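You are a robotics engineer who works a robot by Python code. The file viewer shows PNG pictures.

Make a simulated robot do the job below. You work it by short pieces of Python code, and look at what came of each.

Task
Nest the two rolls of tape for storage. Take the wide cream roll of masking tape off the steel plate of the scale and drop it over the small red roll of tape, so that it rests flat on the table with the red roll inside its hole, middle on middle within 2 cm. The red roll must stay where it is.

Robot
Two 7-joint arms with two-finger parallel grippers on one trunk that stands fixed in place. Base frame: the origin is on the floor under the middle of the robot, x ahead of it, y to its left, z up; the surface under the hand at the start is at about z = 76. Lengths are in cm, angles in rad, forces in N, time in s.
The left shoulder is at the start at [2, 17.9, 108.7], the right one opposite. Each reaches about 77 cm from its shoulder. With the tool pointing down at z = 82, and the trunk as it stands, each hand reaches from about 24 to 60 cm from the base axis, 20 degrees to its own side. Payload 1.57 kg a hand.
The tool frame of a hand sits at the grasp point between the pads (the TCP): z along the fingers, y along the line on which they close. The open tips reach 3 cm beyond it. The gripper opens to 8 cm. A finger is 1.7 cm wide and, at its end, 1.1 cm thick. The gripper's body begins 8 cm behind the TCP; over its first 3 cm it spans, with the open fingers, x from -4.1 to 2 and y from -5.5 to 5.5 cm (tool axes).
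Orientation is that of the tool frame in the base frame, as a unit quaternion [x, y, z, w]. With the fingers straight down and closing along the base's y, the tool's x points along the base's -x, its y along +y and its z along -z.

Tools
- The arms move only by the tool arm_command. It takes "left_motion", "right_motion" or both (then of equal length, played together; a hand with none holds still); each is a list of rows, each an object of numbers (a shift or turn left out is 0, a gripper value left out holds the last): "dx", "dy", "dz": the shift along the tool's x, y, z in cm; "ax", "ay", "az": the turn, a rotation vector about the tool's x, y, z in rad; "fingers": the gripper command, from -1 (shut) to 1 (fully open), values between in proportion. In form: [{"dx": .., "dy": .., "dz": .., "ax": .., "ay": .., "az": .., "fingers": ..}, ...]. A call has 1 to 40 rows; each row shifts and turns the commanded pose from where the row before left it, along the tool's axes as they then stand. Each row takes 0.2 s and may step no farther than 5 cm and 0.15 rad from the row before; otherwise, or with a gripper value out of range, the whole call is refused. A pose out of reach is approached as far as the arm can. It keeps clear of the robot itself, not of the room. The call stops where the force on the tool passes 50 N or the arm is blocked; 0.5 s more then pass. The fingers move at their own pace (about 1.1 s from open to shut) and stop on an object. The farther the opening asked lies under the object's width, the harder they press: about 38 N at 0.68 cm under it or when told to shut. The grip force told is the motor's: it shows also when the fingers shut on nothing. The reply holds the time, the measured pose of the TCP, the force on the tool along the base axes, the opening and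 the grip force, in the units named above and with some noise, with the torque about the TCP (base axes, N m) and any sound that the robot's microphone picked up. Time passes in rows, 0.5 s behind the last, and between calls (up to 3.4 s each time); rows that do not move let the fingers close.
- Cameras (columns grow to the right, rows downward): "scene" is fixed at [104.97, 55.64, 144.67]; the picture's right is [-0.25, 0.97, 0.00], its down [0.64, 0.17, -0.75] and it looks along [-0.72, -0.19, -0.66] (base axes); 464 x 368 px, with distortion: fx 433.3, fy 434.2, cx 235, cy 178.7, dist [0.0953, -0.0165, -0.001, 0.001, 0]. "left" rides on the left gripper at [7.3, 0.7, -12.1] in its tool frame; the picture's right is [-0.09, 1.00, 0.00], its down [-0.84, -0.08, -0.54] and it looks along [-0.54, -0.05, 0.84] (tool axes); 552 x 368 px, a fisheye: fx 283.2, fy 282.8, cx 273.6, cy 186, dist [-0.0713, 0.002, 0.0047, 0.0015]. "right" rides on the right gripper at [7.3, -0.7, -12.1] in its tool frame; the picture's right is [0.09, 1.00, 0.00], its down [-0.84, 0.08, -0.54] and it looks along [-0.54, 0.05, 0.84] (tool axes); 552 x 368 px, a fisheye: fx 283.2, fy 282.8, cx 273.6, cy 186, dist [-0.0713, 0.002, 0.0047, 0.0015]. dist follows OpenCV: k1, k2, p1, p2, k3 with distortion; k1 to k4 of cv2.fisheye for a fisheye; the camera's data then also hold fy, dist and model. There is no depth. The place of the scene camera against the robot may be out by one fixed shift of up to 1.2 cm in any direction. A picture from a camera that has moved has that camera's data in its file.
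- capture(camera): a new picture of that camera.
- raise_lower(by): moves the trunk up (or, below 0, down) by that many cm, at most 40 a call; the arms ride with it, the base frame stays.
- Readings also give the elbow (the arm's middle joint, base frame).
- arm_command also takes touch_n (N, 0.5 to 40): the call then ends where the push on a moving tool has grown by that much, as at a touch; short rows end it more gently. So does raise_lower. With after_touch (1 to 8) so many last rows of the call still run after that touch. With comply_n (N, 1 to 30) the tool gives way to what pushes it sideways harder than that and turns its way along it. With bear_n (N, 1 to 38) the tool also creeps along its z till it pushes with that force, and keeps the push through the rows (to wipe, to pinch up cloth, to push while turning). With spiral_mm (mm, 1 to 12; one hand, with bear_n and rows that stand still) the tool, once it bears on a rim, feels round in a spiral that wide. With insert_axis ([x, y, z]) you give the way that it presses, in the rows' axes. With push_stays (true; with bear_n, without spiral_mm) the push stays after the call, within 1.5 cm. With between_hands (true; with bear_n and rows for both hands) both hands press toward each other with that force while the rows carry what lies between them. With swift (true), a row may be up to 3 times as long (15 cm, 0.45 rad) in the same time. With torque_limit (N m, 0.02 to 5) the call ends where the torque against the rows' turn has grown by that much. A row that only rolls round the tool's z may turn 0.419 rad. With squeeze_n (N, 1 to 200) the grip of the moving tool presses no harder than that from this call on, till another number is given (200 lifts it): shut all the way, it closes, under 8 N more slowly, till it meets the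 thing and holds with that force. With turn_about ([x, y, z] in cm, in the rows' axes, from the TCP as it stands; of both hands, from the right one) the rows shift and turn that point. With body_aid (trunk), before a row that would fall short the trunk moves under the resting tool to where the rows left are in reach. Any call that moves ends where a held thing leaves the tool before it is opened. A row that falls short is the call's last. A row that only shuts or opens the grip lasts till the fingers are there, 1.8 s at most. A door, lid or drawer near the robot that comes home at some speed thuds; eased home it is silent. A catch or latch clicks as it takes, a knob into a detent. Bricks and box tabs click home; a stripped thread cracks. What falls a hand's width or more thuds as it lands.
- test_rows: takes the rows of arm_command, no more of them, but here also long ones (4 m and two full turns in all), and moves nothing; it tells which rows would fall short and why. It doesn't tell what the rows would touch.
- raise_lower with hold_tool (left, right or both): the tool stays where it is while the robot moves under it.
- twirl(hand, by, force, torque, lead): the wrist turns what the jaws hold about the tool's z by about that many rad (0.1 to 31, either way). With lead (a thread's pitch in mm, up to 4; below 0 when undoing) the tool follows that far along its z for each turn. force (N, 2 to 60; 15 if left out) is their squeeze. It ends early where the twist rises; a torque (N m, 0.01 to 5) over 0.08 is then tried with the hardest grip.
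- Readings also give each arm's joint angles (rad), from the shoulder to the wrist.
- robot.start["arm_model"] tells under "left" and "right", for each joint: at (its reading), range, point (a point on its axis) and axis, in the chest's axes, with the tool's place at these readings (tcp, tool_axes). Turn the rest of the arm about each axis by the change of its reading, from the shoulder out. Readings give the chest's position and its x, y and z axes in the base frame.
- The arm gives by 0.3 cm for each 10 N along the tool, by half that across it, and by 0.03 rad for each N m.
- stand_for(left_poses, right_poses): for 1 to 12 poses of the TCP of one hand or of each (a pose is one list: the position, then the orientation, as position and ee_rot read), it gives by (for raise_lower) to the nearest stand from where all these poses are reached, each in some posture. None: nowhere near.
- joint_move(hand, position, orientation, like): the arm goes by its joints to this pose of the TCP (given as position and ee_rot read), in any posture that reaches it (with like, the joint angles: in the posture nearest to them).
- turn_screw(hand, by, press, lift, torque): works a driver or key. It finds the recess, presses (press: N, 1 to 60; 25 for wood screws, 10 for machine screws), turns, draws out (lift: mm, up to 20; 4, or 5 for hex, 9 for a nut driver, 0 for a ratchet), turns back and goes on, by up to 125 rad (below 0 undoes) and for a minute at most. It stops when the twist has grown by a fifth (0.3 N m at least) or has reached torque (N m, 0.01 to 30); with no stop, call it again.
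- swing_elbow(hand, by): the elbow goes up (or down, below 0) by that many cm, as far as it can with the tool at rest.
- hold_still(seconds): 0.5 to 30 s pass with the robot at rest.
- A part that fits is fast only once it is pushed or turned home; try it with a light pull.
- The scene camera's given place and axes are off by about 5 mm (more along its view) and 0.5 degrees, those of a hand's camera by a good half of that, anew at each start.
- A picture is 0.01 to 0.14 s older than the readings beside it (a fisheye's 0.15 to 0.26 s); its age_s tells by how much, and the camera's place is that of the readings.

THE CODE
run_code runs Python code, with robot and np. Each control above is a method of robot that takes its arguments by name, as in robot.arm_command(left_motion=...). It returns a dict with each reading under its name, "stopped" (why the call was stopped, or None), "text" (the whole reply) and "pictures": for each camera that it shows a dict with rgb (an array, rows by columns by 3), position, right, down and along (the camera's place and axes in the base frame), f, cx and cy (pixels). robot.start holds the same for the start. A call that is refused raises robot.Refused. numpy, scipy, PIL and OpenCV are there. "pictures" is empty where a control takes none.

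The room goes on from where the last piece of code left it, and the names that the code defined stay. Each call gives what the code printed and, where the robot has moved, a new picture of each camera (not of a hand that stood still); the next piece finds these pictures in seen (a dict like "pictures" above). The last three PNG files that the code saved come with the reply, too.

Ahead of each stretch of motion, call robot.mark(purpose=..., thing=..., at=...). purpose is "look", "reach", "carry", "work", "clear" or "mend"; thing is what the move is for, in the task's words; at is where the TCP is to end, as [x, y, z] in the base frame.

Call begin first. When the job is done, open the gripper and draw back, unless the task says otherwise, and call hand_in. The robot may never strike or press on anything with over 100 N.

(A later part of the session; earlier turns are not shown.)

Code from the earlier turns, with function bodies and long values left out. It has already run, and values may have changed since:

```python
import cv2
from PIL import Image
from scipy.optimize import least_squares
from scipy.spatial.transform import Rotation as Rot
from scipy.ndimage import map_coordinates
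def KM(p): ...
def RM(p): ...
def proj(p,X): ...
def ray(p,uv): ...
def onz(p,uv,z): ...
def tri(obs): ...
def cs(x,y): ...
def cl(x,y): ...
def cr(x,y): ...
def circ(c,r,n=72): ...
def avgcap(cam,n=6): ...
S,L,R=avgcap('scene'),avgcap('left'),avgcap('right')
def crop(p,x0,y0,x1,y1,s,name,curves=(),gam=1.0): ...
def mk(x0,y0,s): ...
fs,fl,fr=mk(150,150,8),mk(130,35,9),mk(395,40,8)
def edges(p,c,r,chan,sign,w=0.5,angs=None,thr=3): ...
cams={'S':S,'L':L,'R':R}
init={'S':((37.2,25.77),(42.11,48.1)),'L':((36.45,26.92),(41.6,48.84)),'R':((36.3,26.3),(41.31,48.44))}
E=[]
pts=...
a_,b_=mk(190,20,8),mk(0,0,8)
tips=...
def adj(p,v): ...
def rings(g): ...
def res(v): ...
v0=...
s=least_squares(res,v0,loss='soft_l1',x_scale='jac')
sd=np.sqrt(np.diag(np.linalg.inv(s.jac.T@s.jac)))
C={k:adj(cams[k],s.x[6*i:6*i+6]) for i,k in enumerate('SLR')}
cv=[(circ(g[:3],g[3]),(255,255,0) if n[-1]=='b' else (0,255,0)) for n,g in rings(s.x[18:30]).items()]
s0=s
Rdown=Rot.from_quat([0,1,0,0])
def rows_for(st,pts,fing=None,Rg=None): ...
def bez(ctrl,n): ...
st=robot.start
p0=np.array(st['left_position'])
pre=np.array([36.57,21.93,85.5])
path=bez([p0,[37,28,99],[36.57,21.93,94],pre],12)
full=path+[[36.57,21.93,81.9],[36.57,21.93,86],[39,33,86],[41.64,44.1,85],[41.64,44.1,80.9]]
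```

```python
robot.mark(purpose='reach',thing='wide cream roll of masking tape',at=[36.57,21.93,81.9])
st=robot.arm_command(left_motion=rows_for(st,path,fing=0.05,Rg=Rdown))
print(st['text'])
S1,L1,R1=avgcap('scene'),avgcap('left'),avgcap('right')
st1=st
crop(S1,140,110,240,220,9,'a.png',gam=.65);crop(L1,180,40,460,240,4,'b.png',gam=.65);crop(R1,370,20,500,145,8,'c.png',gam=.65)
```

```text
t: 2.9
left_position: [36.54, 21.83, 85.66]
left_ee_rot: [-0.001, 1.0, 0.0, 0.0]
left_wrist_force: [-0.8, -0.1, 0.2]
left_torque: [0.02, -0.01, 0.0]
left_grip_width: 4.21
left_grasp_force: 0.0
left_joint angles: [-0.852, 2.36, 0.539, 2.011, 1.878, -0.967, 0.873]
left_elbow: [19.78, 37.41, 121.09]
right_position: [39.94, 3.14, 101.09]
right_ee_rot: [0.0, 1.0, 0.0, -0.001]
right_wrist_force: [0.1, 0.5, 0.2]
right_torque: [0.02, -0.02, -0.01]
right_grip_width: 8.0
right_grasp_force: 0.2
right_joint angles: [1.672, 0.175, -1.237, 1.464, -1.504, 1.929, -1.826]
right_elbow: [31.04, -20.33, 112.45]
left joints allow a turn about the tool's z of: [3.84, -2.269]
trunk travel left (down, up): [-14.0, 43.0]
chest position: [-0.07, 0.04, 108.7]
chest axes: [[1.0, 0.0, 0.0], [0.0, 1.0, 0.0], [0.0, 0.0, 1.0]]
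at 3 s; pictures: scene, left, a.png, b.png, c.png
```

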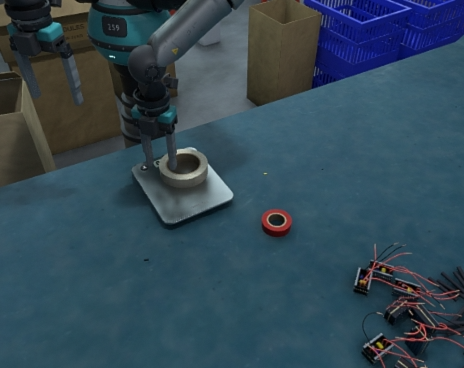

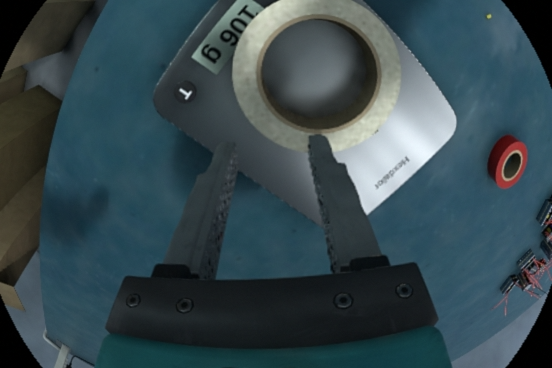

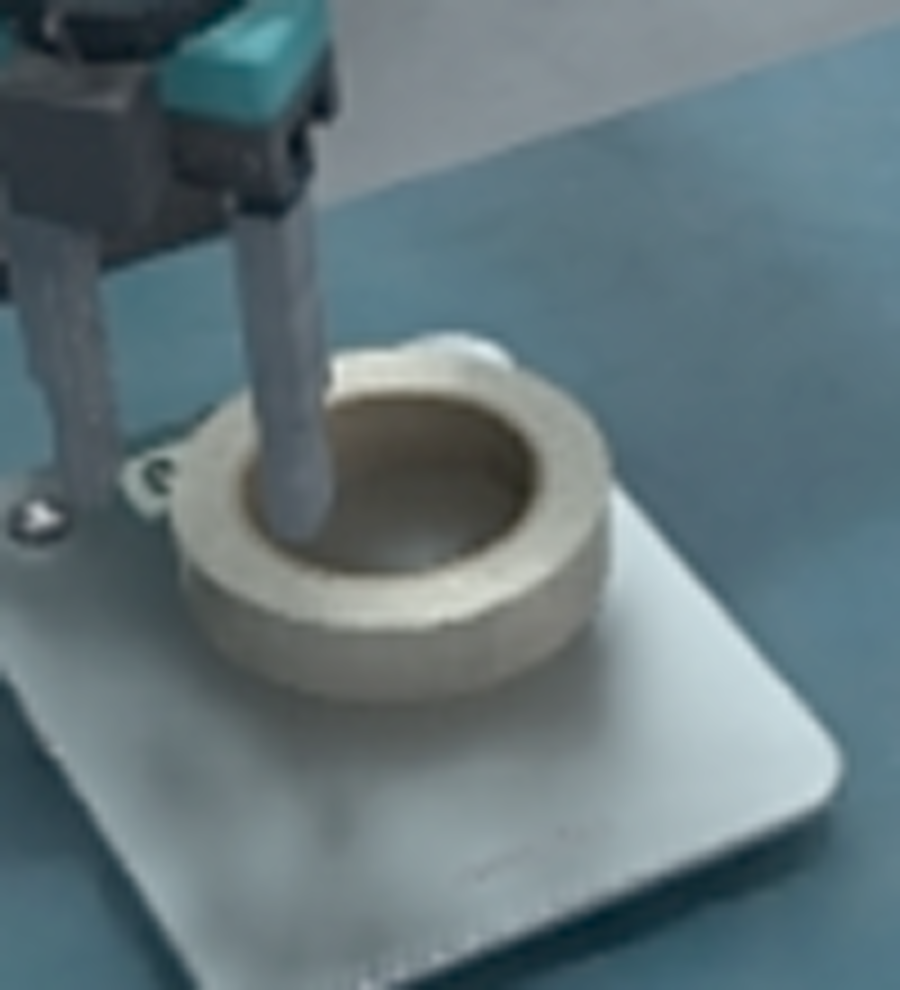

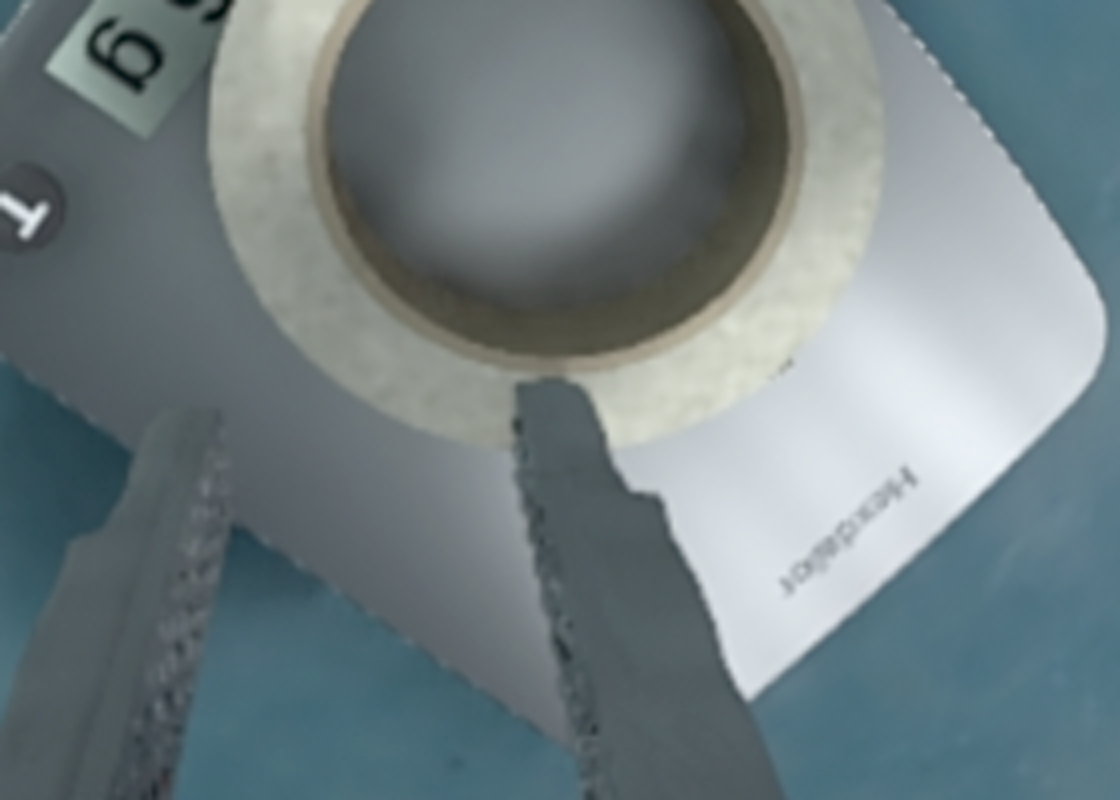

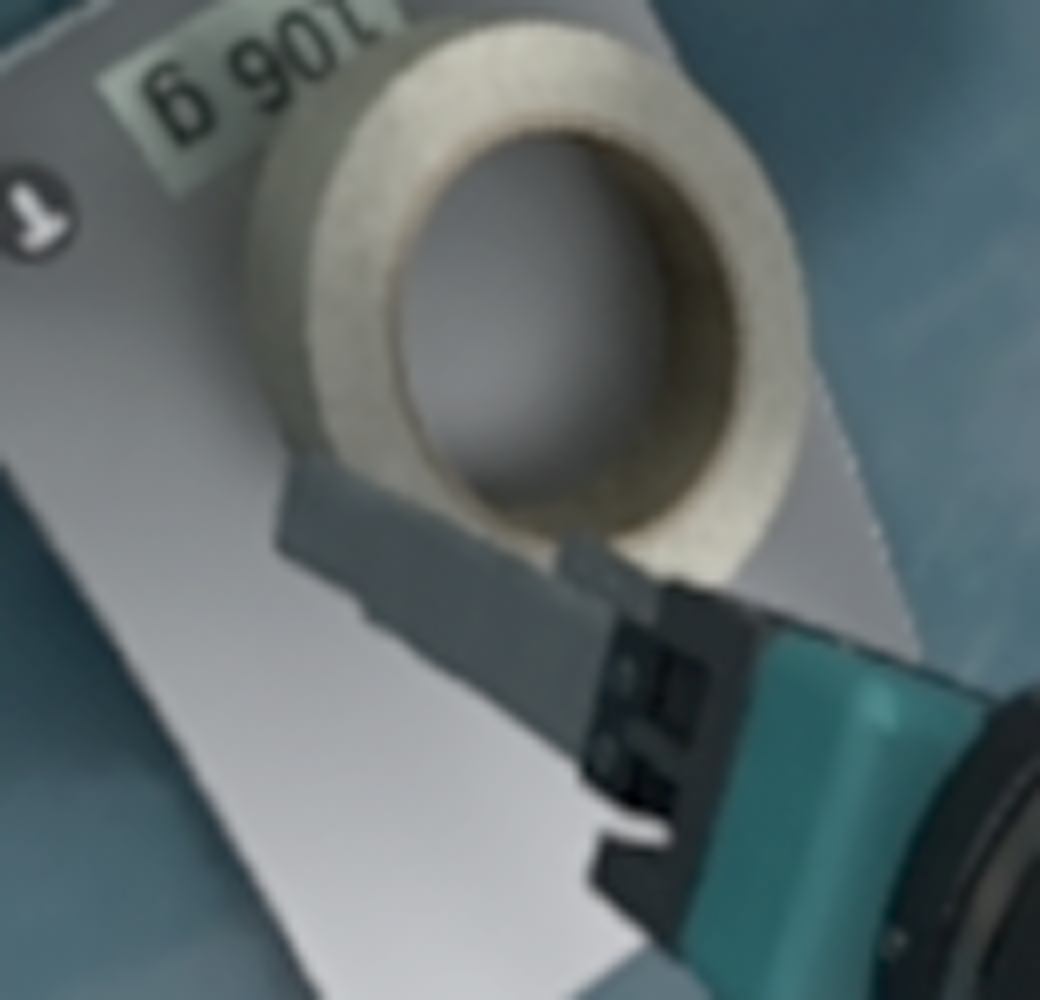

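```python
v=s0.x
A={'S':adj(S1,v[0:6]),'L':adj(L1,v[6:12]),'R':adj(R1,v[12:18])}
f1,f2,f3=mk(140,110,9),mk(180,40,4),mk(370,20,8)
print(tri([(A['S'],f1(390,484)),(A['L'],np.array([319.,74])),(A['R'],f3(570,333))]))
for k,uv in (('S',f1(390,484)),('L',[319,74]),('R',f3(570,333))):
    c=onz(A[k],uv,80.1)[0]
    for n,r,sg in (('ci',3.78,1),('co',5.6,-1)):
        for it in range(2):
            e=edges(A[k],c,r,'r',sg); X=onz(A[k],e,80.1)
            q=least_squares(lambda w:np.hypot(X[:,0]-w[0],X[:,1]-w[1])-w[2],[c[0],c[1],r],loss='soft_l1',f_scale=.05)
            c=np.array([*q.x[:2],80.1])
        print(k,n,q.x,len(e),np.median(abs(q.fun)))
print('T',proj(A['L'],v[30:33]),proj(A['S'],v[30:33]),f1(40,517),proj(A['R'],v[30:33]),f3(30,215))
print('red',proj(A['L'],v[24:27]))
r=robot.capture(camera='left'); print(r['text'])
crop(r['pictures']['left'],140,0,552,240,3,'a.png',gam=.7)
r=robot.capture(camera='right'); crop(r['pictures']['right'],340,0,540,170,5,'b.png',gam=.7)
r=robot.capture(camera='scene'); crop(r['pictures']['scene'],120,130,310,250,6,'c.png',gam=.7)
```

```text
(array([32.353, 25.015, 80.24 ]), [array([-0.3,  0.4]), array([-1.7, -0.8]), array([1.2, 0.2])])
S ci [31.892 24.933  3.821] 44 0.03451882810138418
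S co [31.908 24.936  5.615] 39 0.025187189692365664
L ci [32.494 25.252  3.775] 46 0.008840901298238668
L co [32.442 25.321  5.628] 25 0.03350439699281882
R ci [32.415 25.114  3.785] 37 0.02456577116694847
R co [32.343 25.123  5.585] 37 0.01981242314576548
T [[182.391  92.431]] [[143.801 167.156]] [144. 167.] [[373.223  46.126]] [373.312  46.438]
red [[511.155 165.305]]
taken
at 3 s; pictures: a.png, b.png, c.png
```

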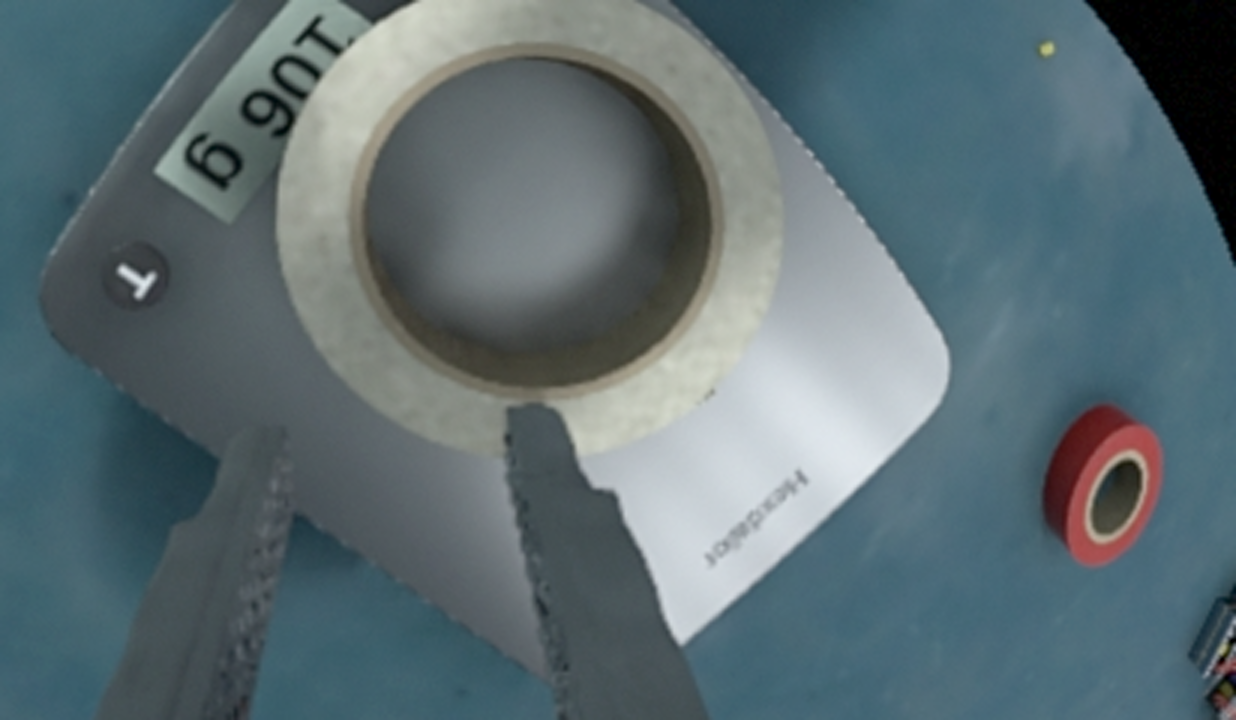

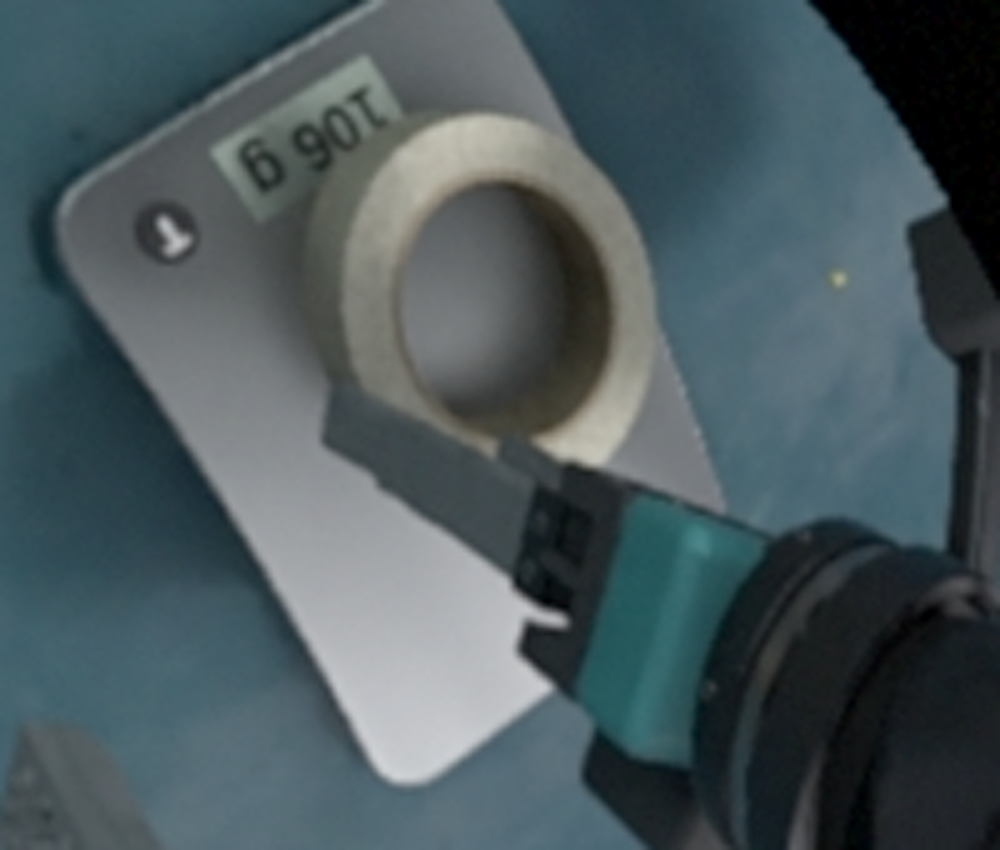

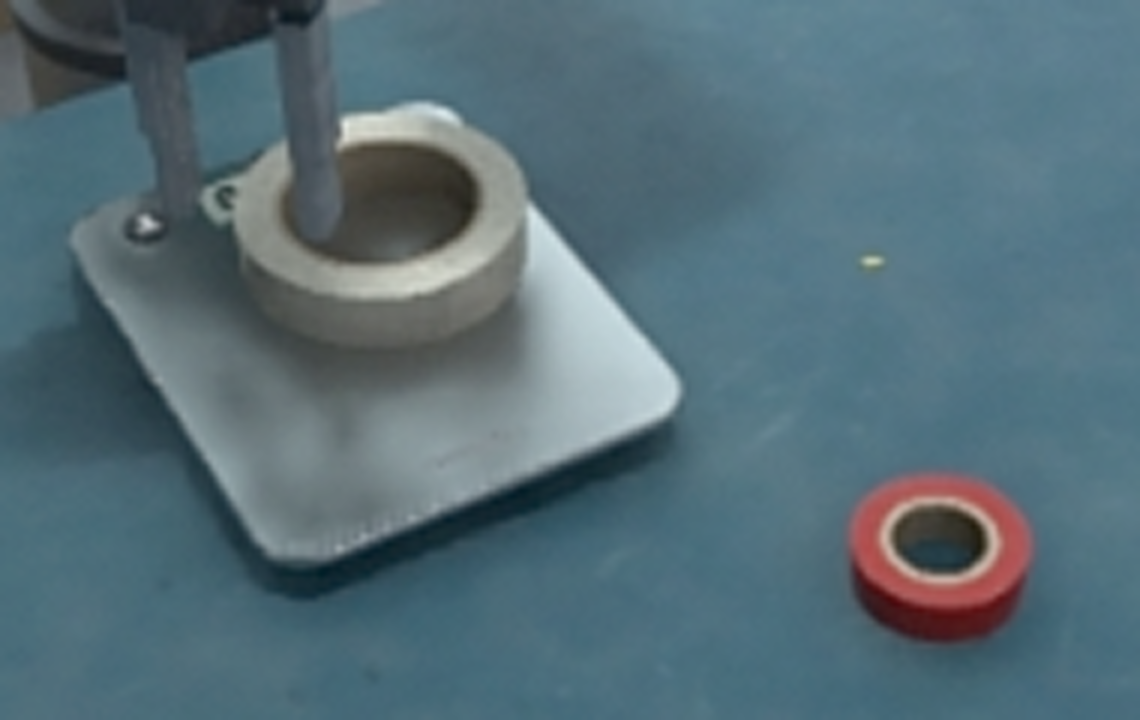

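```python
S1,L1,R1=avgcap('scene'),avgcap('left'),avgcap('right')
A={'S':adj(S1,v[0:6]),'L':adj(L1,v[6:12]),'R':adj(R1,v[12:18])}
E1=[]
for k,c in (('S',(31.9,24.93)),('L',(32.48,25.27)),('R',(32.4,25.11))):
    E1.append((k,'co',edges(A[k],(*c,80.1),5.6,'r',-1,w=.4)))
    E1.append((k,'ci',edges(A[k],(*c,80.1),3.75,'r',1,w=.35)))
ER=[('ro',edges(A['L'],v[24:27],3.15,'r',-1)),('ri',edges(A['L'],v[24:27],1.67,'r',1))]
g1=mk(140,0,3)
p1={'T':g1(136,276),'d1':g1(155,172),'d4':g1(230,222),'y':g1(1047,49)}
def ringres(p,uv,c,tilt,rad):
    n=np.array([tilt[0],tilt[1],1.]);n/=np.linalg.norm(n)
    d=ray(p,uv);t=((np.array(c)-p['position'])@n)/(d@n);X=p['position']+d*t[:,None]
    return np.linalg.norm(X-c,axis=1)-rad
def res1(w):
    v=w[:51]; r=list(res(v)); c=w[51:54]; tilt=w[54:56]; e=w[56:62]
    C={'S':adj(S1,v[0:6]),'L':adj(L1,v[6:12]+e),'R':adj(R1,v[12:18])}
    for k,n,uv in E1: r+=list(ringres(C[k],uv,c,tilt,v[22] if n=='co' else v[23])/(0.06 if k=='L' else 0.15))
    for n,uv in ER: r+=list(ringres(C['L'],uv,v[24:27],(0,0),v[28] if n=='ro' else v[29])/0.15)
    for i,n in enumerate(pts):
        if n in p1: r+=list((proj(C['L'],v[30+3*i:33+3*i])[0]-p1[n])/0.5)
    r+=list(e[:3]/0.07)+list(e[3:]/0.0015)
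    return np.array(r)
s1=least_squares(res1,np.r_[s0.x,32.35,25.05,80.24,np.zeros(8)],loss='soft_l1',x_scale='jac')
w=s1.x; sd=np.sqrt(np.diag(np.linalg.inv(s1.jac.T@s1.jac)))
print(w[:18].reshape(3,6));print(w[18:30]);print(sd[18:30]);print(w[51:]);print(sd[51:]);print(np.std(s1.fun),s1.fun[-14:])
v=w[:51]
A={'S':adj(S1,v[0:6]),'L':adj(L1,v[6:12]+w[56:62]),'R':adj(R1,v[12:18])}
c=w[51:54]
cv=[(circ(c,v[22]),(0,255,0)),(circ(c,v[23]),(0,255,0)),(circ((*c[:2],v[21]),v[22]),(255,255,0)),(circ((*c[:2],v[21]),v[23]),(255,255,0))]
def tipbox(st):
    p=np.array(st['left_position']);Rr=Rot.from_quat(st['left_ee_rot']);h=st['left_grip_width']/2
    return p+Rr.apply([[x,sg*(h+y),3] for sg in(-1,1) for x in np.linspace(-.85,.85,7) for y in (0,1.1)])
cv.append((tipbox(st1),(255,0,0)))
crop(A['S'],140,110,240,220,9,'a.png',cv,gam=.65);crop(A['L'],180,0,460,200,4,'b.png',cv,gam=.65);crop(A['R'],370,20,500,145,8,'c.png',cv,gam=.65)
```

```text
[[-1.802  0.405 -0.419  0.004 -0.007  0.001]
 [-0.051 -0.018  0.098 -0.003 -0.001  0.002]
 [ 0.071 -0.042  0.244  0.    -0.002 -0.002]]
[36.574 26.637 80.173 77.696  5.564  3.754 41.595 48.723 77.851 76.141  3.137  1.669]
[0.154 0.13  0.199 0.212 0.029 0.02  0.175 0.185 0.222 0.233 0.02  0.014]
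[32.364 25.041 80.434  0.     0.004 -0.081 -0.119  0.218 -0.003  0.    -0.001]
[0.156 0.129 0.2   0.007 0.007 0.07  0.109 0.115 0.003 0.001 0.001]
0.569558021671182 [ 1.027  0.632  1.564  0.422  0.897  1.312  0.003  0.399 -1.163 -1.7    3.11  -2.201  0.184 -0.418]
at 3 s; pictures: a.png, b.png, c.png
```

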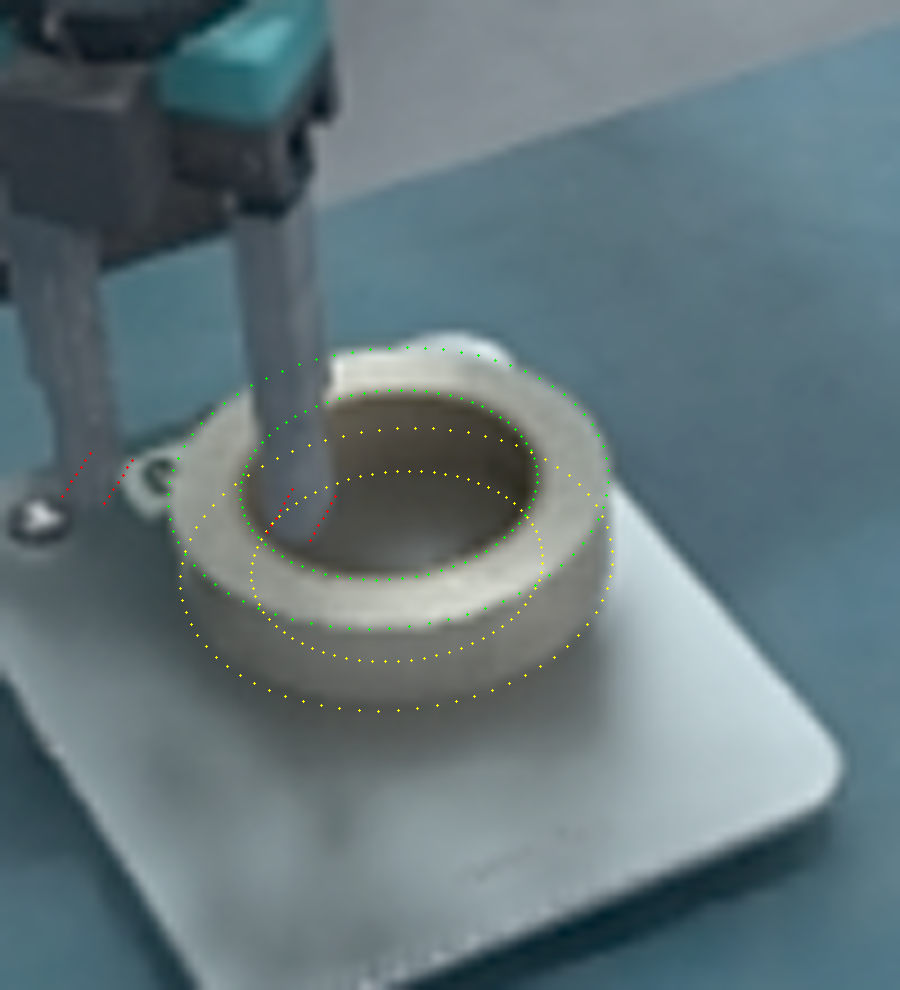

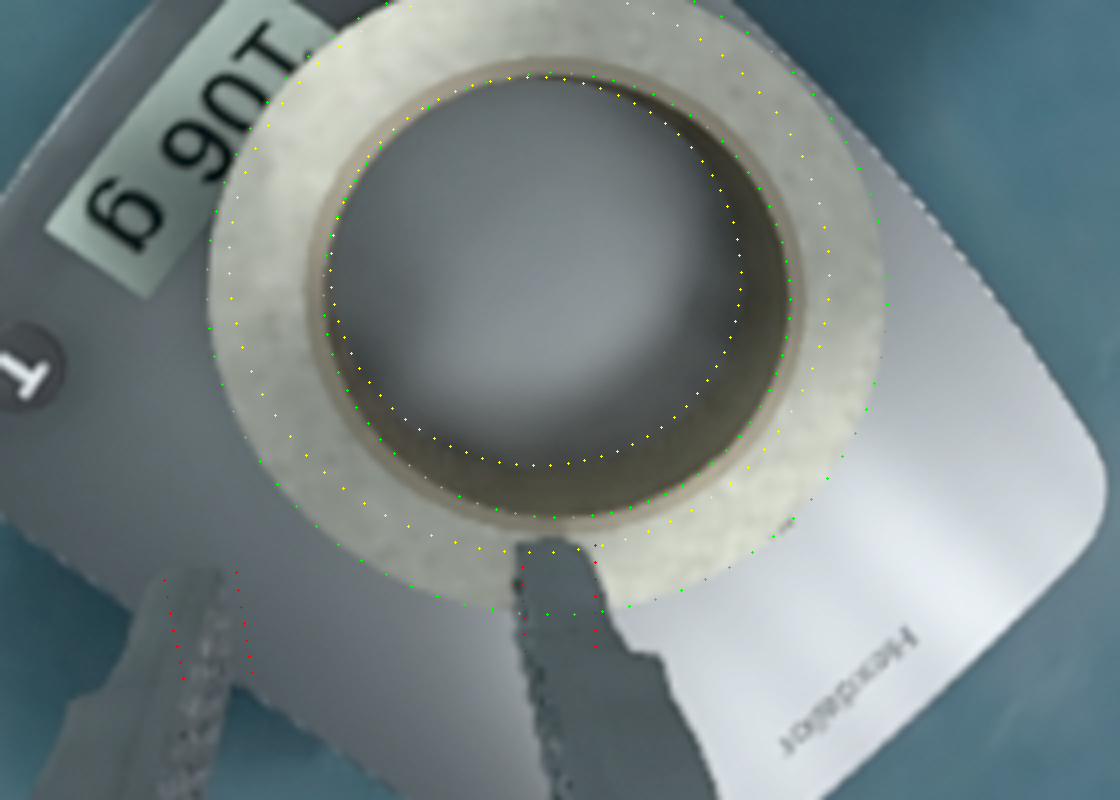

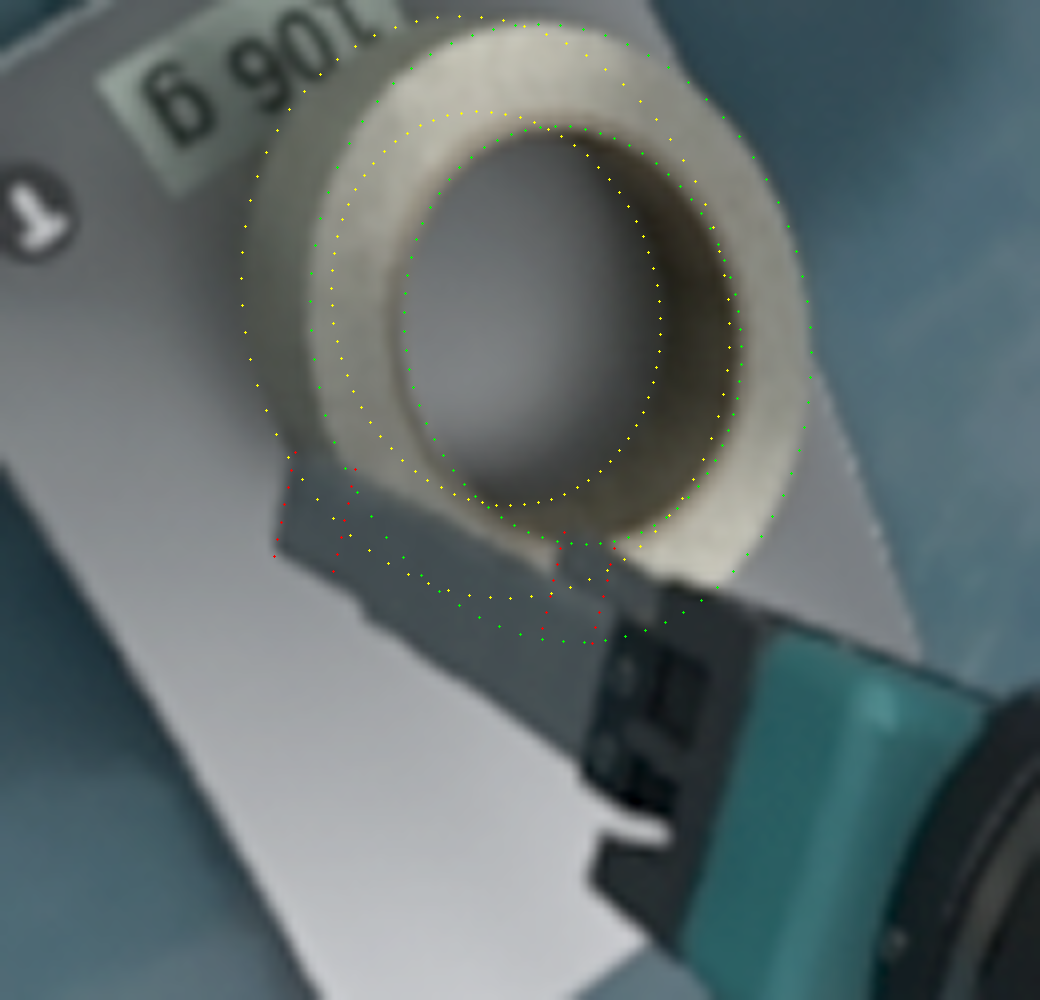

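```python
g=np.array([32.38,20.42,82.15])
robot.mark(purpose='reach',thing='wide cream roll of masking tape',at=list(g))
path=bez([st['left_position'],[33.3,20.7,85.5],[g[0],g[1],85.3],[g[0],g[1],84.6],g],10)
print(np.array(path))
st=robot.arm_command(left_motion=rows_for(st,path,Rg=Rdown),touch_n=4)
print(st['text']); st2=st
S2,L2,R2=avgcap('scene'),avgcap('left'),avgcap('right')
A={'S':adj(S2,v[0:6]),'L':adj(L2,v[6:12]+w[56:62]),'R':adj(R2,v[12:18])}
cv[-1]=(tipbox(st),(255,0,0))
crop(A['S'],140,110,240,220,9,'a.png',cv,gam=.65);crop(A['L'],180,40,460,260,4,'b.png',cv,gam=.65);crop(A['R'],370,20,500,145,8,'c.png',cv,gam=.65)
```

```text
[[36.188 21.707 85.642]
 [35.336 21.413 85.589]
 [34.335 21.069 85.49 ]
 [33.466 20.776 85.313]
 [32.87  20.578 85.001]
 [32.548 20.473 84.505]
 [32.418 20.432 83.826]
 [32.384 20.421 83.061]
 [32.38  20.42  82.416]
 [32.38  20.42  82.15 ]]
t: 6.4
left_position: [32.51, 20.48, 81.94]
left_ee_rot: [-0.001, 1.0, 0.0, 0.0]
left_wrist_force: [-0.1, 0.4, -0.1]
left_torque: [0.04, 0.02, 0.0]
left_grip_width: 4.21
left_grasp_force: 0.1
left_joint angles: [-0.888, 2.365, 0.483, 2.178, 1.696, -0.86, 1.091]
left_elbow: [20.33, 37.32, 120.26]
right_position: [39.94, 3.14, 101.09]
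right_ee_rot: [0.0, 1.0, 0.0, -0.001]
right_wrist_force: [0.2, -0.3, -0.2]
right_torque: [0.0, 0.01, -0.02]
right_grip_width: 8.0
right_grasp_force: 0.0
right_joint angles: [1.672, 0.175, -1.237, 1.463, -1.504, 1.93, -1.826]
right_elbow: [31.01, -20.15, 112.63]
left joints allow a turn about the tool's z of: [4.014, -1.92]
trunk travel left (down, up): [-14.0, 43.0]
chest position: [0.03, -0.05, 108.48]
chest axes: [[1.0, 0.0, -0.0001], [0.0, 1.0, 0.0], [0.0001, 0.0, 1.0]]
at 6 s; pictures: scene, left, a.png, b.png, c.png
```

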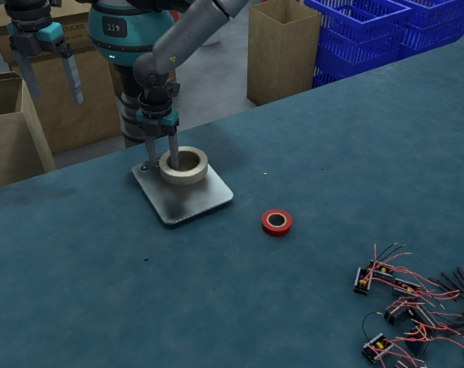

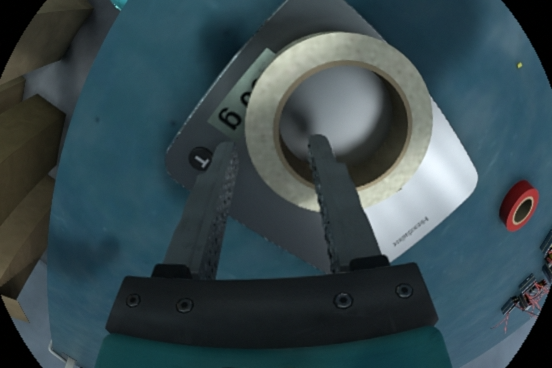

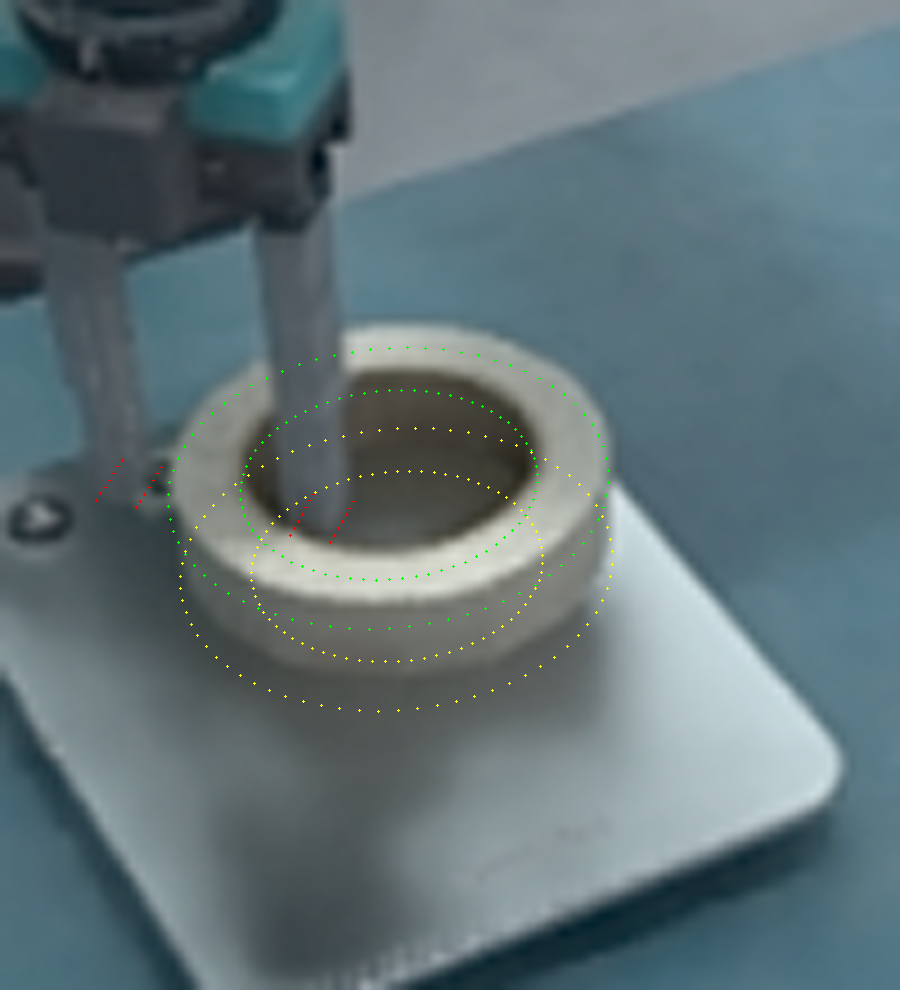

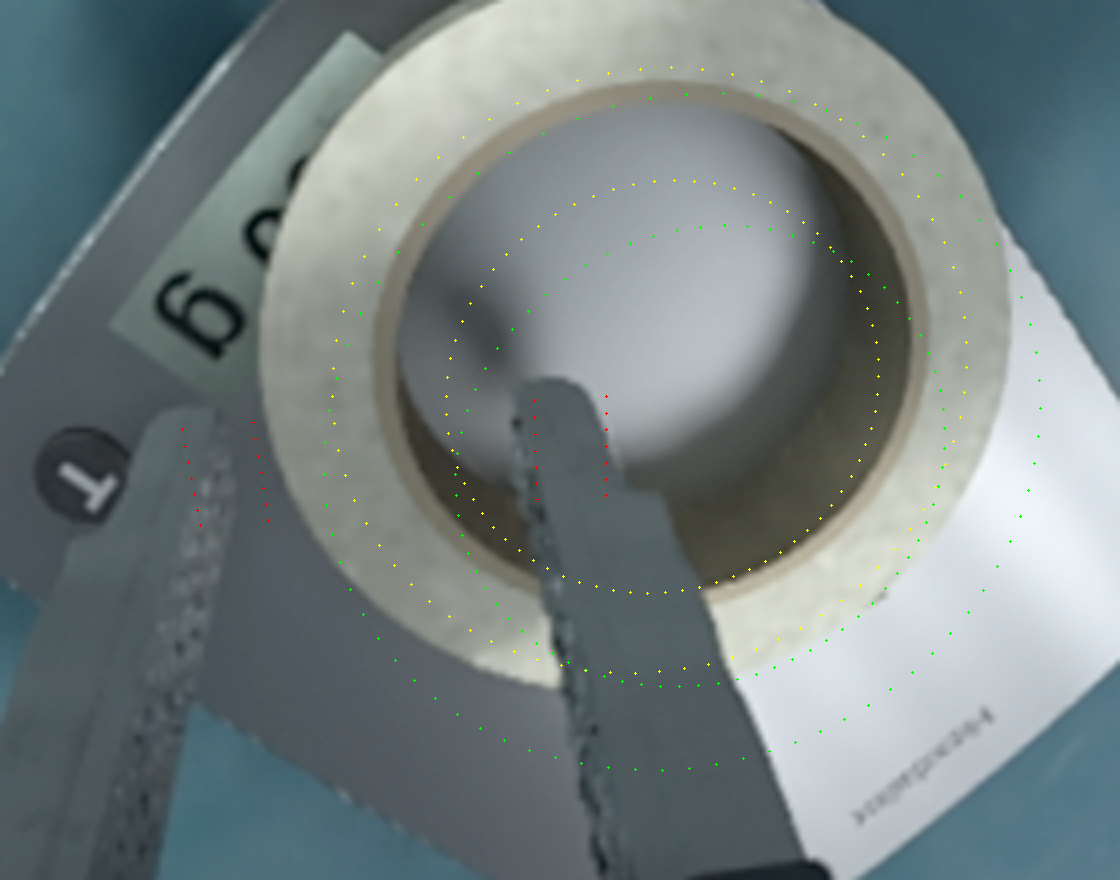

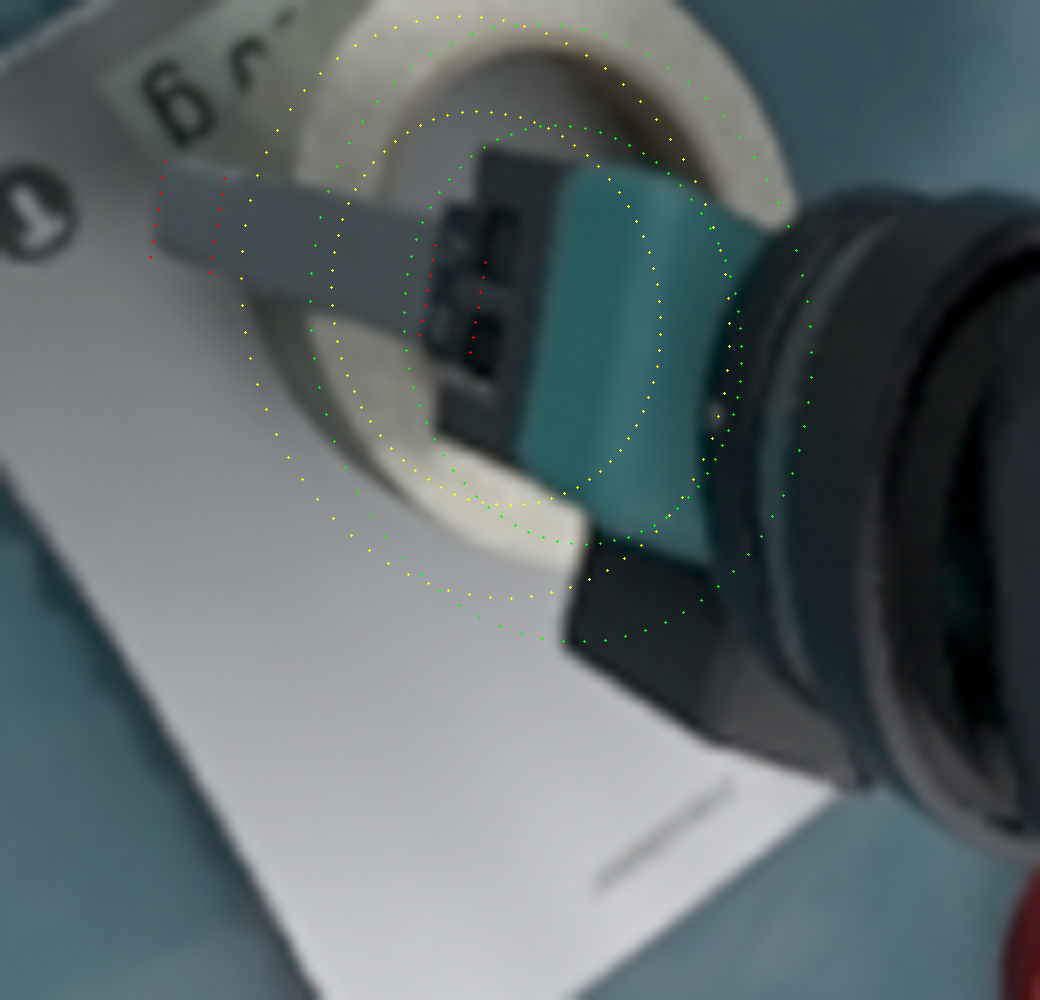

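```python
def fitring(p,c,ro=5.6,ri=3.79,tilt=False,show=True,wd=(.6,.35,.25)):
    c=np.array(c,float)
    for ww in wd:
        eo=edges(p,c,ro,'r',-1,w=ww,angs=np.linspace(0,6.28,96)); ei=edges(p,c,ri,'r',1,w=min(ww,.4),angs=np.linspace(0,6.28,96))
        f=lambda x:np.r_[ringres(p,eo,x[:3],x[3:],ro),ringres(p,ei,x[:3],x[3:],ri),x[3:]*(0.1 if tilt else 1000)]
        q=least_squares(f,np.r_[c,0,0],loss='cauchy',f_scale=.04); c=q.x[:3]
    if show: print(q.x,len(eo),len(ei),np.median(abs(q.fun)))
    return q.x
S2,L2,R2=avgcap('scene'),avgcap('left'),avgcap('right')
print(L2['position'],L2['age_s'],seen['left']['position'])
A={'S':adj(S2,v[0:6]),'L':adj(L2,v[6:12]),'R':adj(R2,v[12:18])}
f2=mk(180,40,4)
eo=np.array([f2(*q) for q in [(259,350),(300,175),(400,47),(830,0),(950,130),(1010,320),(980,470),(850,615),(760,665),(520,682),(400,620),(300,500)]])
ei=np.array([f2(*q) for q in [(397,350),(440,220),(540,133),(660,102),(780,128),(880,230),(912,350),(880,470),(790,555),(720,585),(510,558),(430,465)]])
q=least_squares(lambda x:np.r_[ringres(A['L'],eo,x,(0,0),5.6),ringres(A['L'],ei,x,(0,0),3.79)],[31,24.5,80.2]);print(q.x,q.fun)
c2=fitring(A['L'],q.x,wd=(.25,.2))[:3]
for z in (80.1,80.3): print('scene',onz(A['S'],f1(391,460),z))
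print('T',onz(A['L'],f2(84,475),w[32]),w[30:33],'y',onz(A['L'],[520,65],w[47]),w[45:48])
cv=[(circ(c2,5.6),(0,255,0)),(circ(c2,3.79),(0,255,0)),(circ(c2-[0,0,2.4],5.6),(255,255,0)),(circ(c2-[0,0,2.4],3.79),(255,255,0)),(tipbox(st),(255,0,0))]
crop(A['S'],140,110,240,220,9,'a.png',cv,gam=.65);crop(A['L'],180,20,460,240,4,'b.png',cv,gam=.65);crop(A['R'],370,0,500,125,8,'c.png',cv,gam=.65)
```

```text
[24.95 21.07 94.01] 0.197 [24.95 21.07 94.01]
[30.818 24.555 79.955] [ 0.018  0.044  0.107  0.143 -0.125 -0.06   0.054 -0.049  0.006  0.09  -0.006 -0.042 -0.017  0.005 -0.018 -0.031 -0.036 -0.106 -0.013  0.103  0.028
 -0.006 -0.062 -0.141]
[30.854 24.533 79.932  0.     0.   ] 61 74 0.009409670005084969
scene [[31.13  24.623 80.1  ]]
scene [[31.355 24.721 80.3  ]]
T [[32.789 15.445 77.842]] [33.101 15.41  77.842] y [[25.618 42.949 76.126]] [25.773 43.121 76.126]
at 6 s; pictures: a.png, b.png, c.png
```

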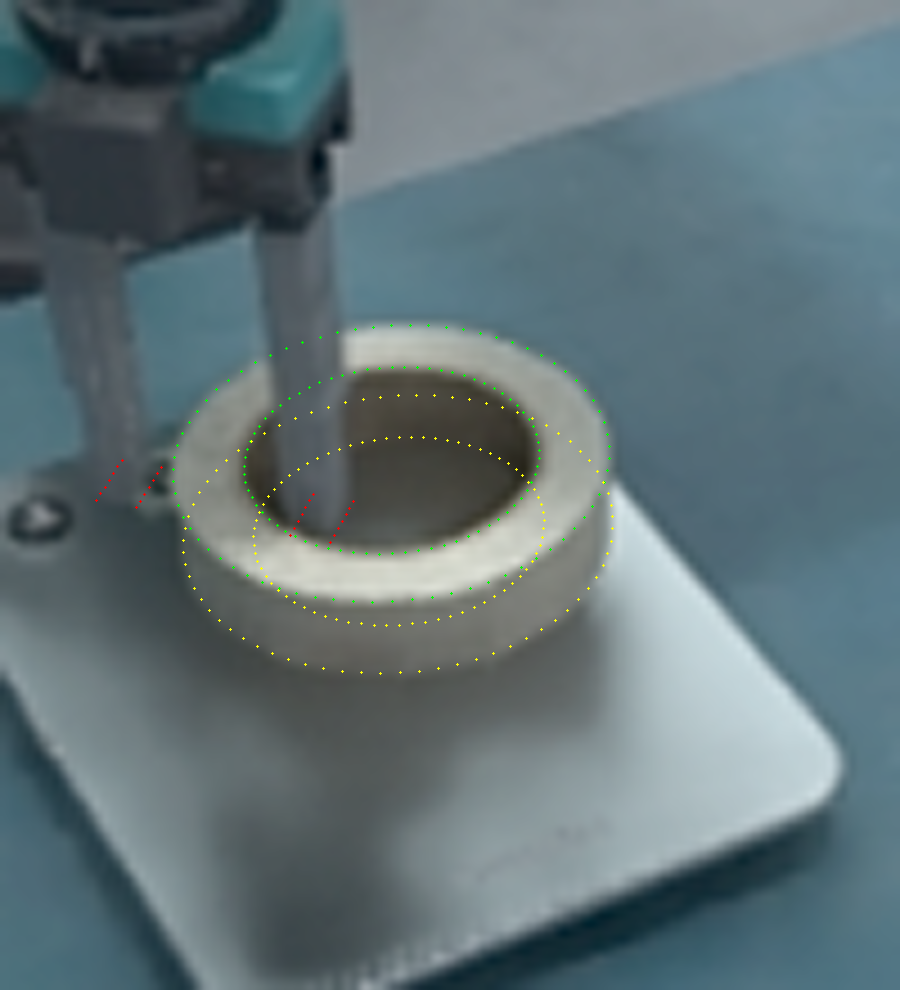

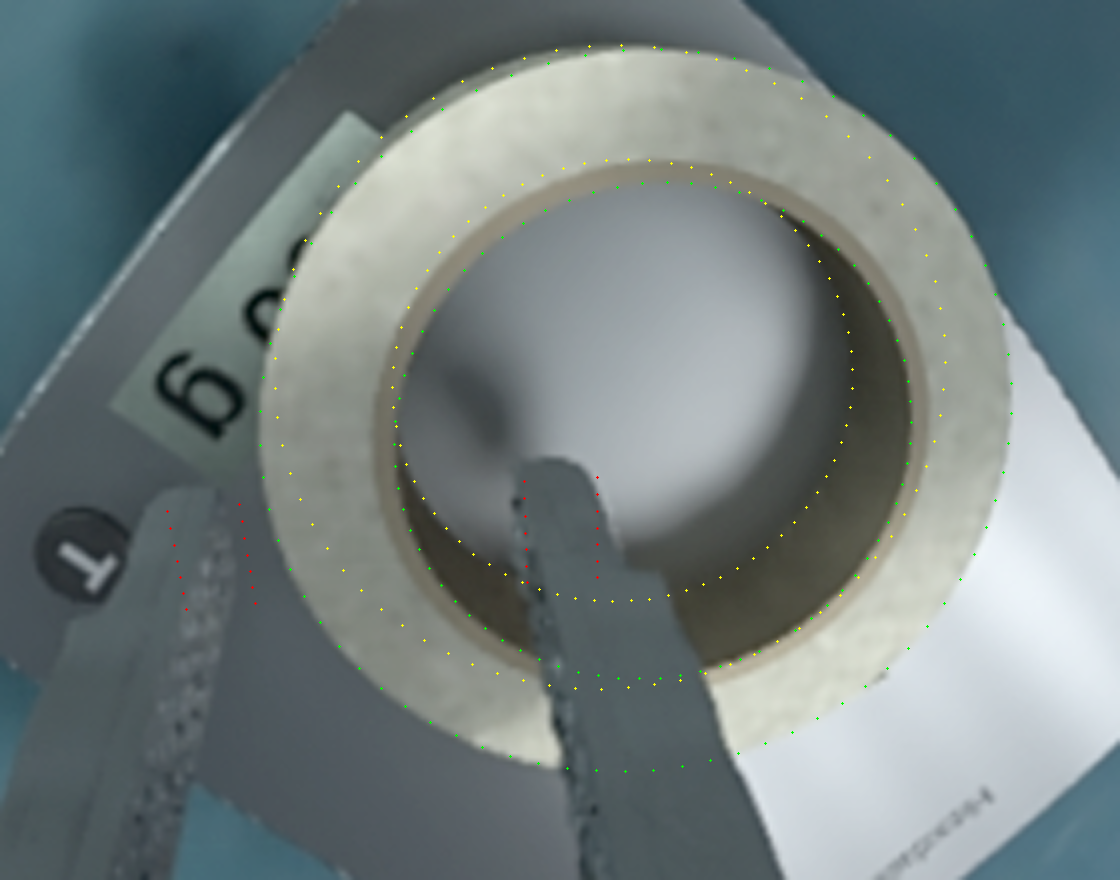

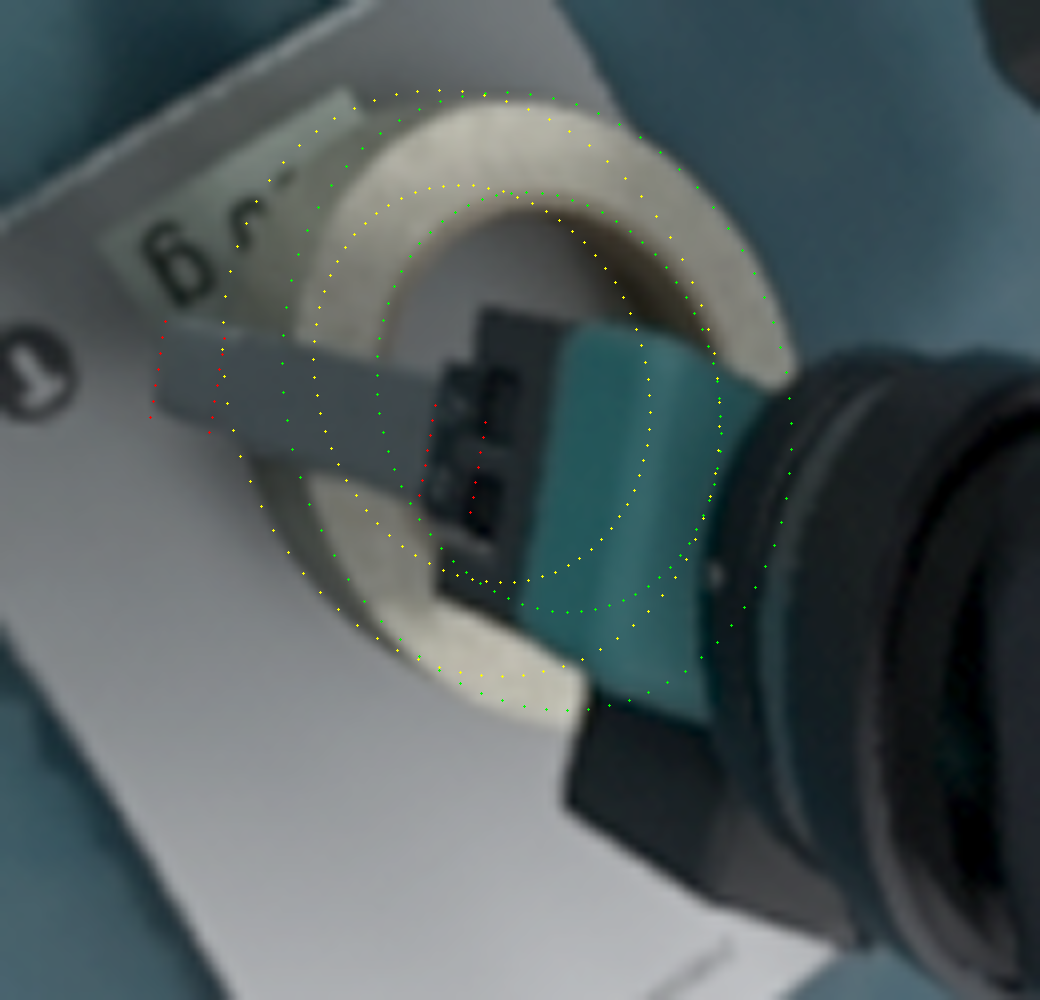

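```python
p=np.array(st['left_position']); g=p+[-1.37,-0.5,-0.05]
robot.mark(purpose='reach',thing='wide cream roll of masking tape',at=list(g))
path=bez([p,g],3)+[g]
rows=rows_for(st,path,fing=[0.05,0.05,-0.1,-1])
st=robot.arm_command(left_motion=rows,squeeze_n=35)
print(st['text']); st3=st
S3,L3,R3=avgcap('scene'),avgcap('left'),avgcap('right')
A={'S':adj(S3,v[0:6]),'L':adj(L3,v[6:12]),'R':adj(R3,v[12:18])}
print(L3['position'],L3['position']-st['left_position'])
c3=fitring(A['L'],L3['position']+[7.3,3.95,-14.05])[:3]; print(c3-L3['position']); fitring(A['L'],c3,tilt=True,wd=(.25,))
cv=[(circ(c3,5.6),(0,255,0)),(circ(c3,3.79),(0,255,0)),(circ(c3-[0,0,2.4],5.6),(255,255,0)),(circ(c3-[0,0,2.4],3.79),(255,255,0)),(tipbox(st),(255,0,0))]
crop(A['S'],140,110,240,220,9,'a.png',cv,gam=.65);crop(A['L'],200,40,480,260,4,'b.png',cv,gam=.65);crop(A['R'],370,0,500,125,8,'c.png',cv,gam=.65)
```

```text
t: 7.8
left_position: [31.16, 19.81, 82.24]
left_ee_rot: [0.002, 1.0, 0.0, 0.001]
left_wrist_force: [0.1, -0.1, -0.2]
left_torque: [-0.03, -0.02, 0.04]
left_grip_width: 1.54
left_grasp_force: 37.9
left_joint angles: [-0.873, 2.368, 0.475, 2.236, 1.66, -0.852, 1.152]
left_elbow: [20.41, 37.4, 120.76]
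right_position: [39.93, 3.15, 101.09]
right_ee_rot: [0.0, 1.0, 0.0, -0.001]
right_wrist_force: [0.1, 0.8, -0.9]
right_torque: [0.0, 0.0, -0.01]
right_grip_width: 8.0
right_grasp_force: 0.1
right_joint angles: [1.672, 0.175, -1.237, 1.463, -1.504, 1.93, -1.826]
right_elbow: [31.01, -20.15, 112.63]
left joints allow a turn about the tool's z of: [4.014, -1.92]
trunk travel left (down, up): [-14.0, 43.0]
chest position: [0.02, -0.05, 108.48]
chest axes: [[1.0, 0.0, 0.0], [0.0, 1.0, 0.0], [0.0, 0.0, 1.0]]
[23.94 20.55 94.24] [-7.22  0.74 12.  ]
[31.116 24.403 80.151  0.    -0.   ] 57 49 0.011365775362861097
[  7.176   3.853 -14.089]
[31.115 24.405 80.149 -0.001  0.   ] 57 48 0.010180092888377956
at 8 s; pictures: scene, left, a.png, b.png, c.png
```

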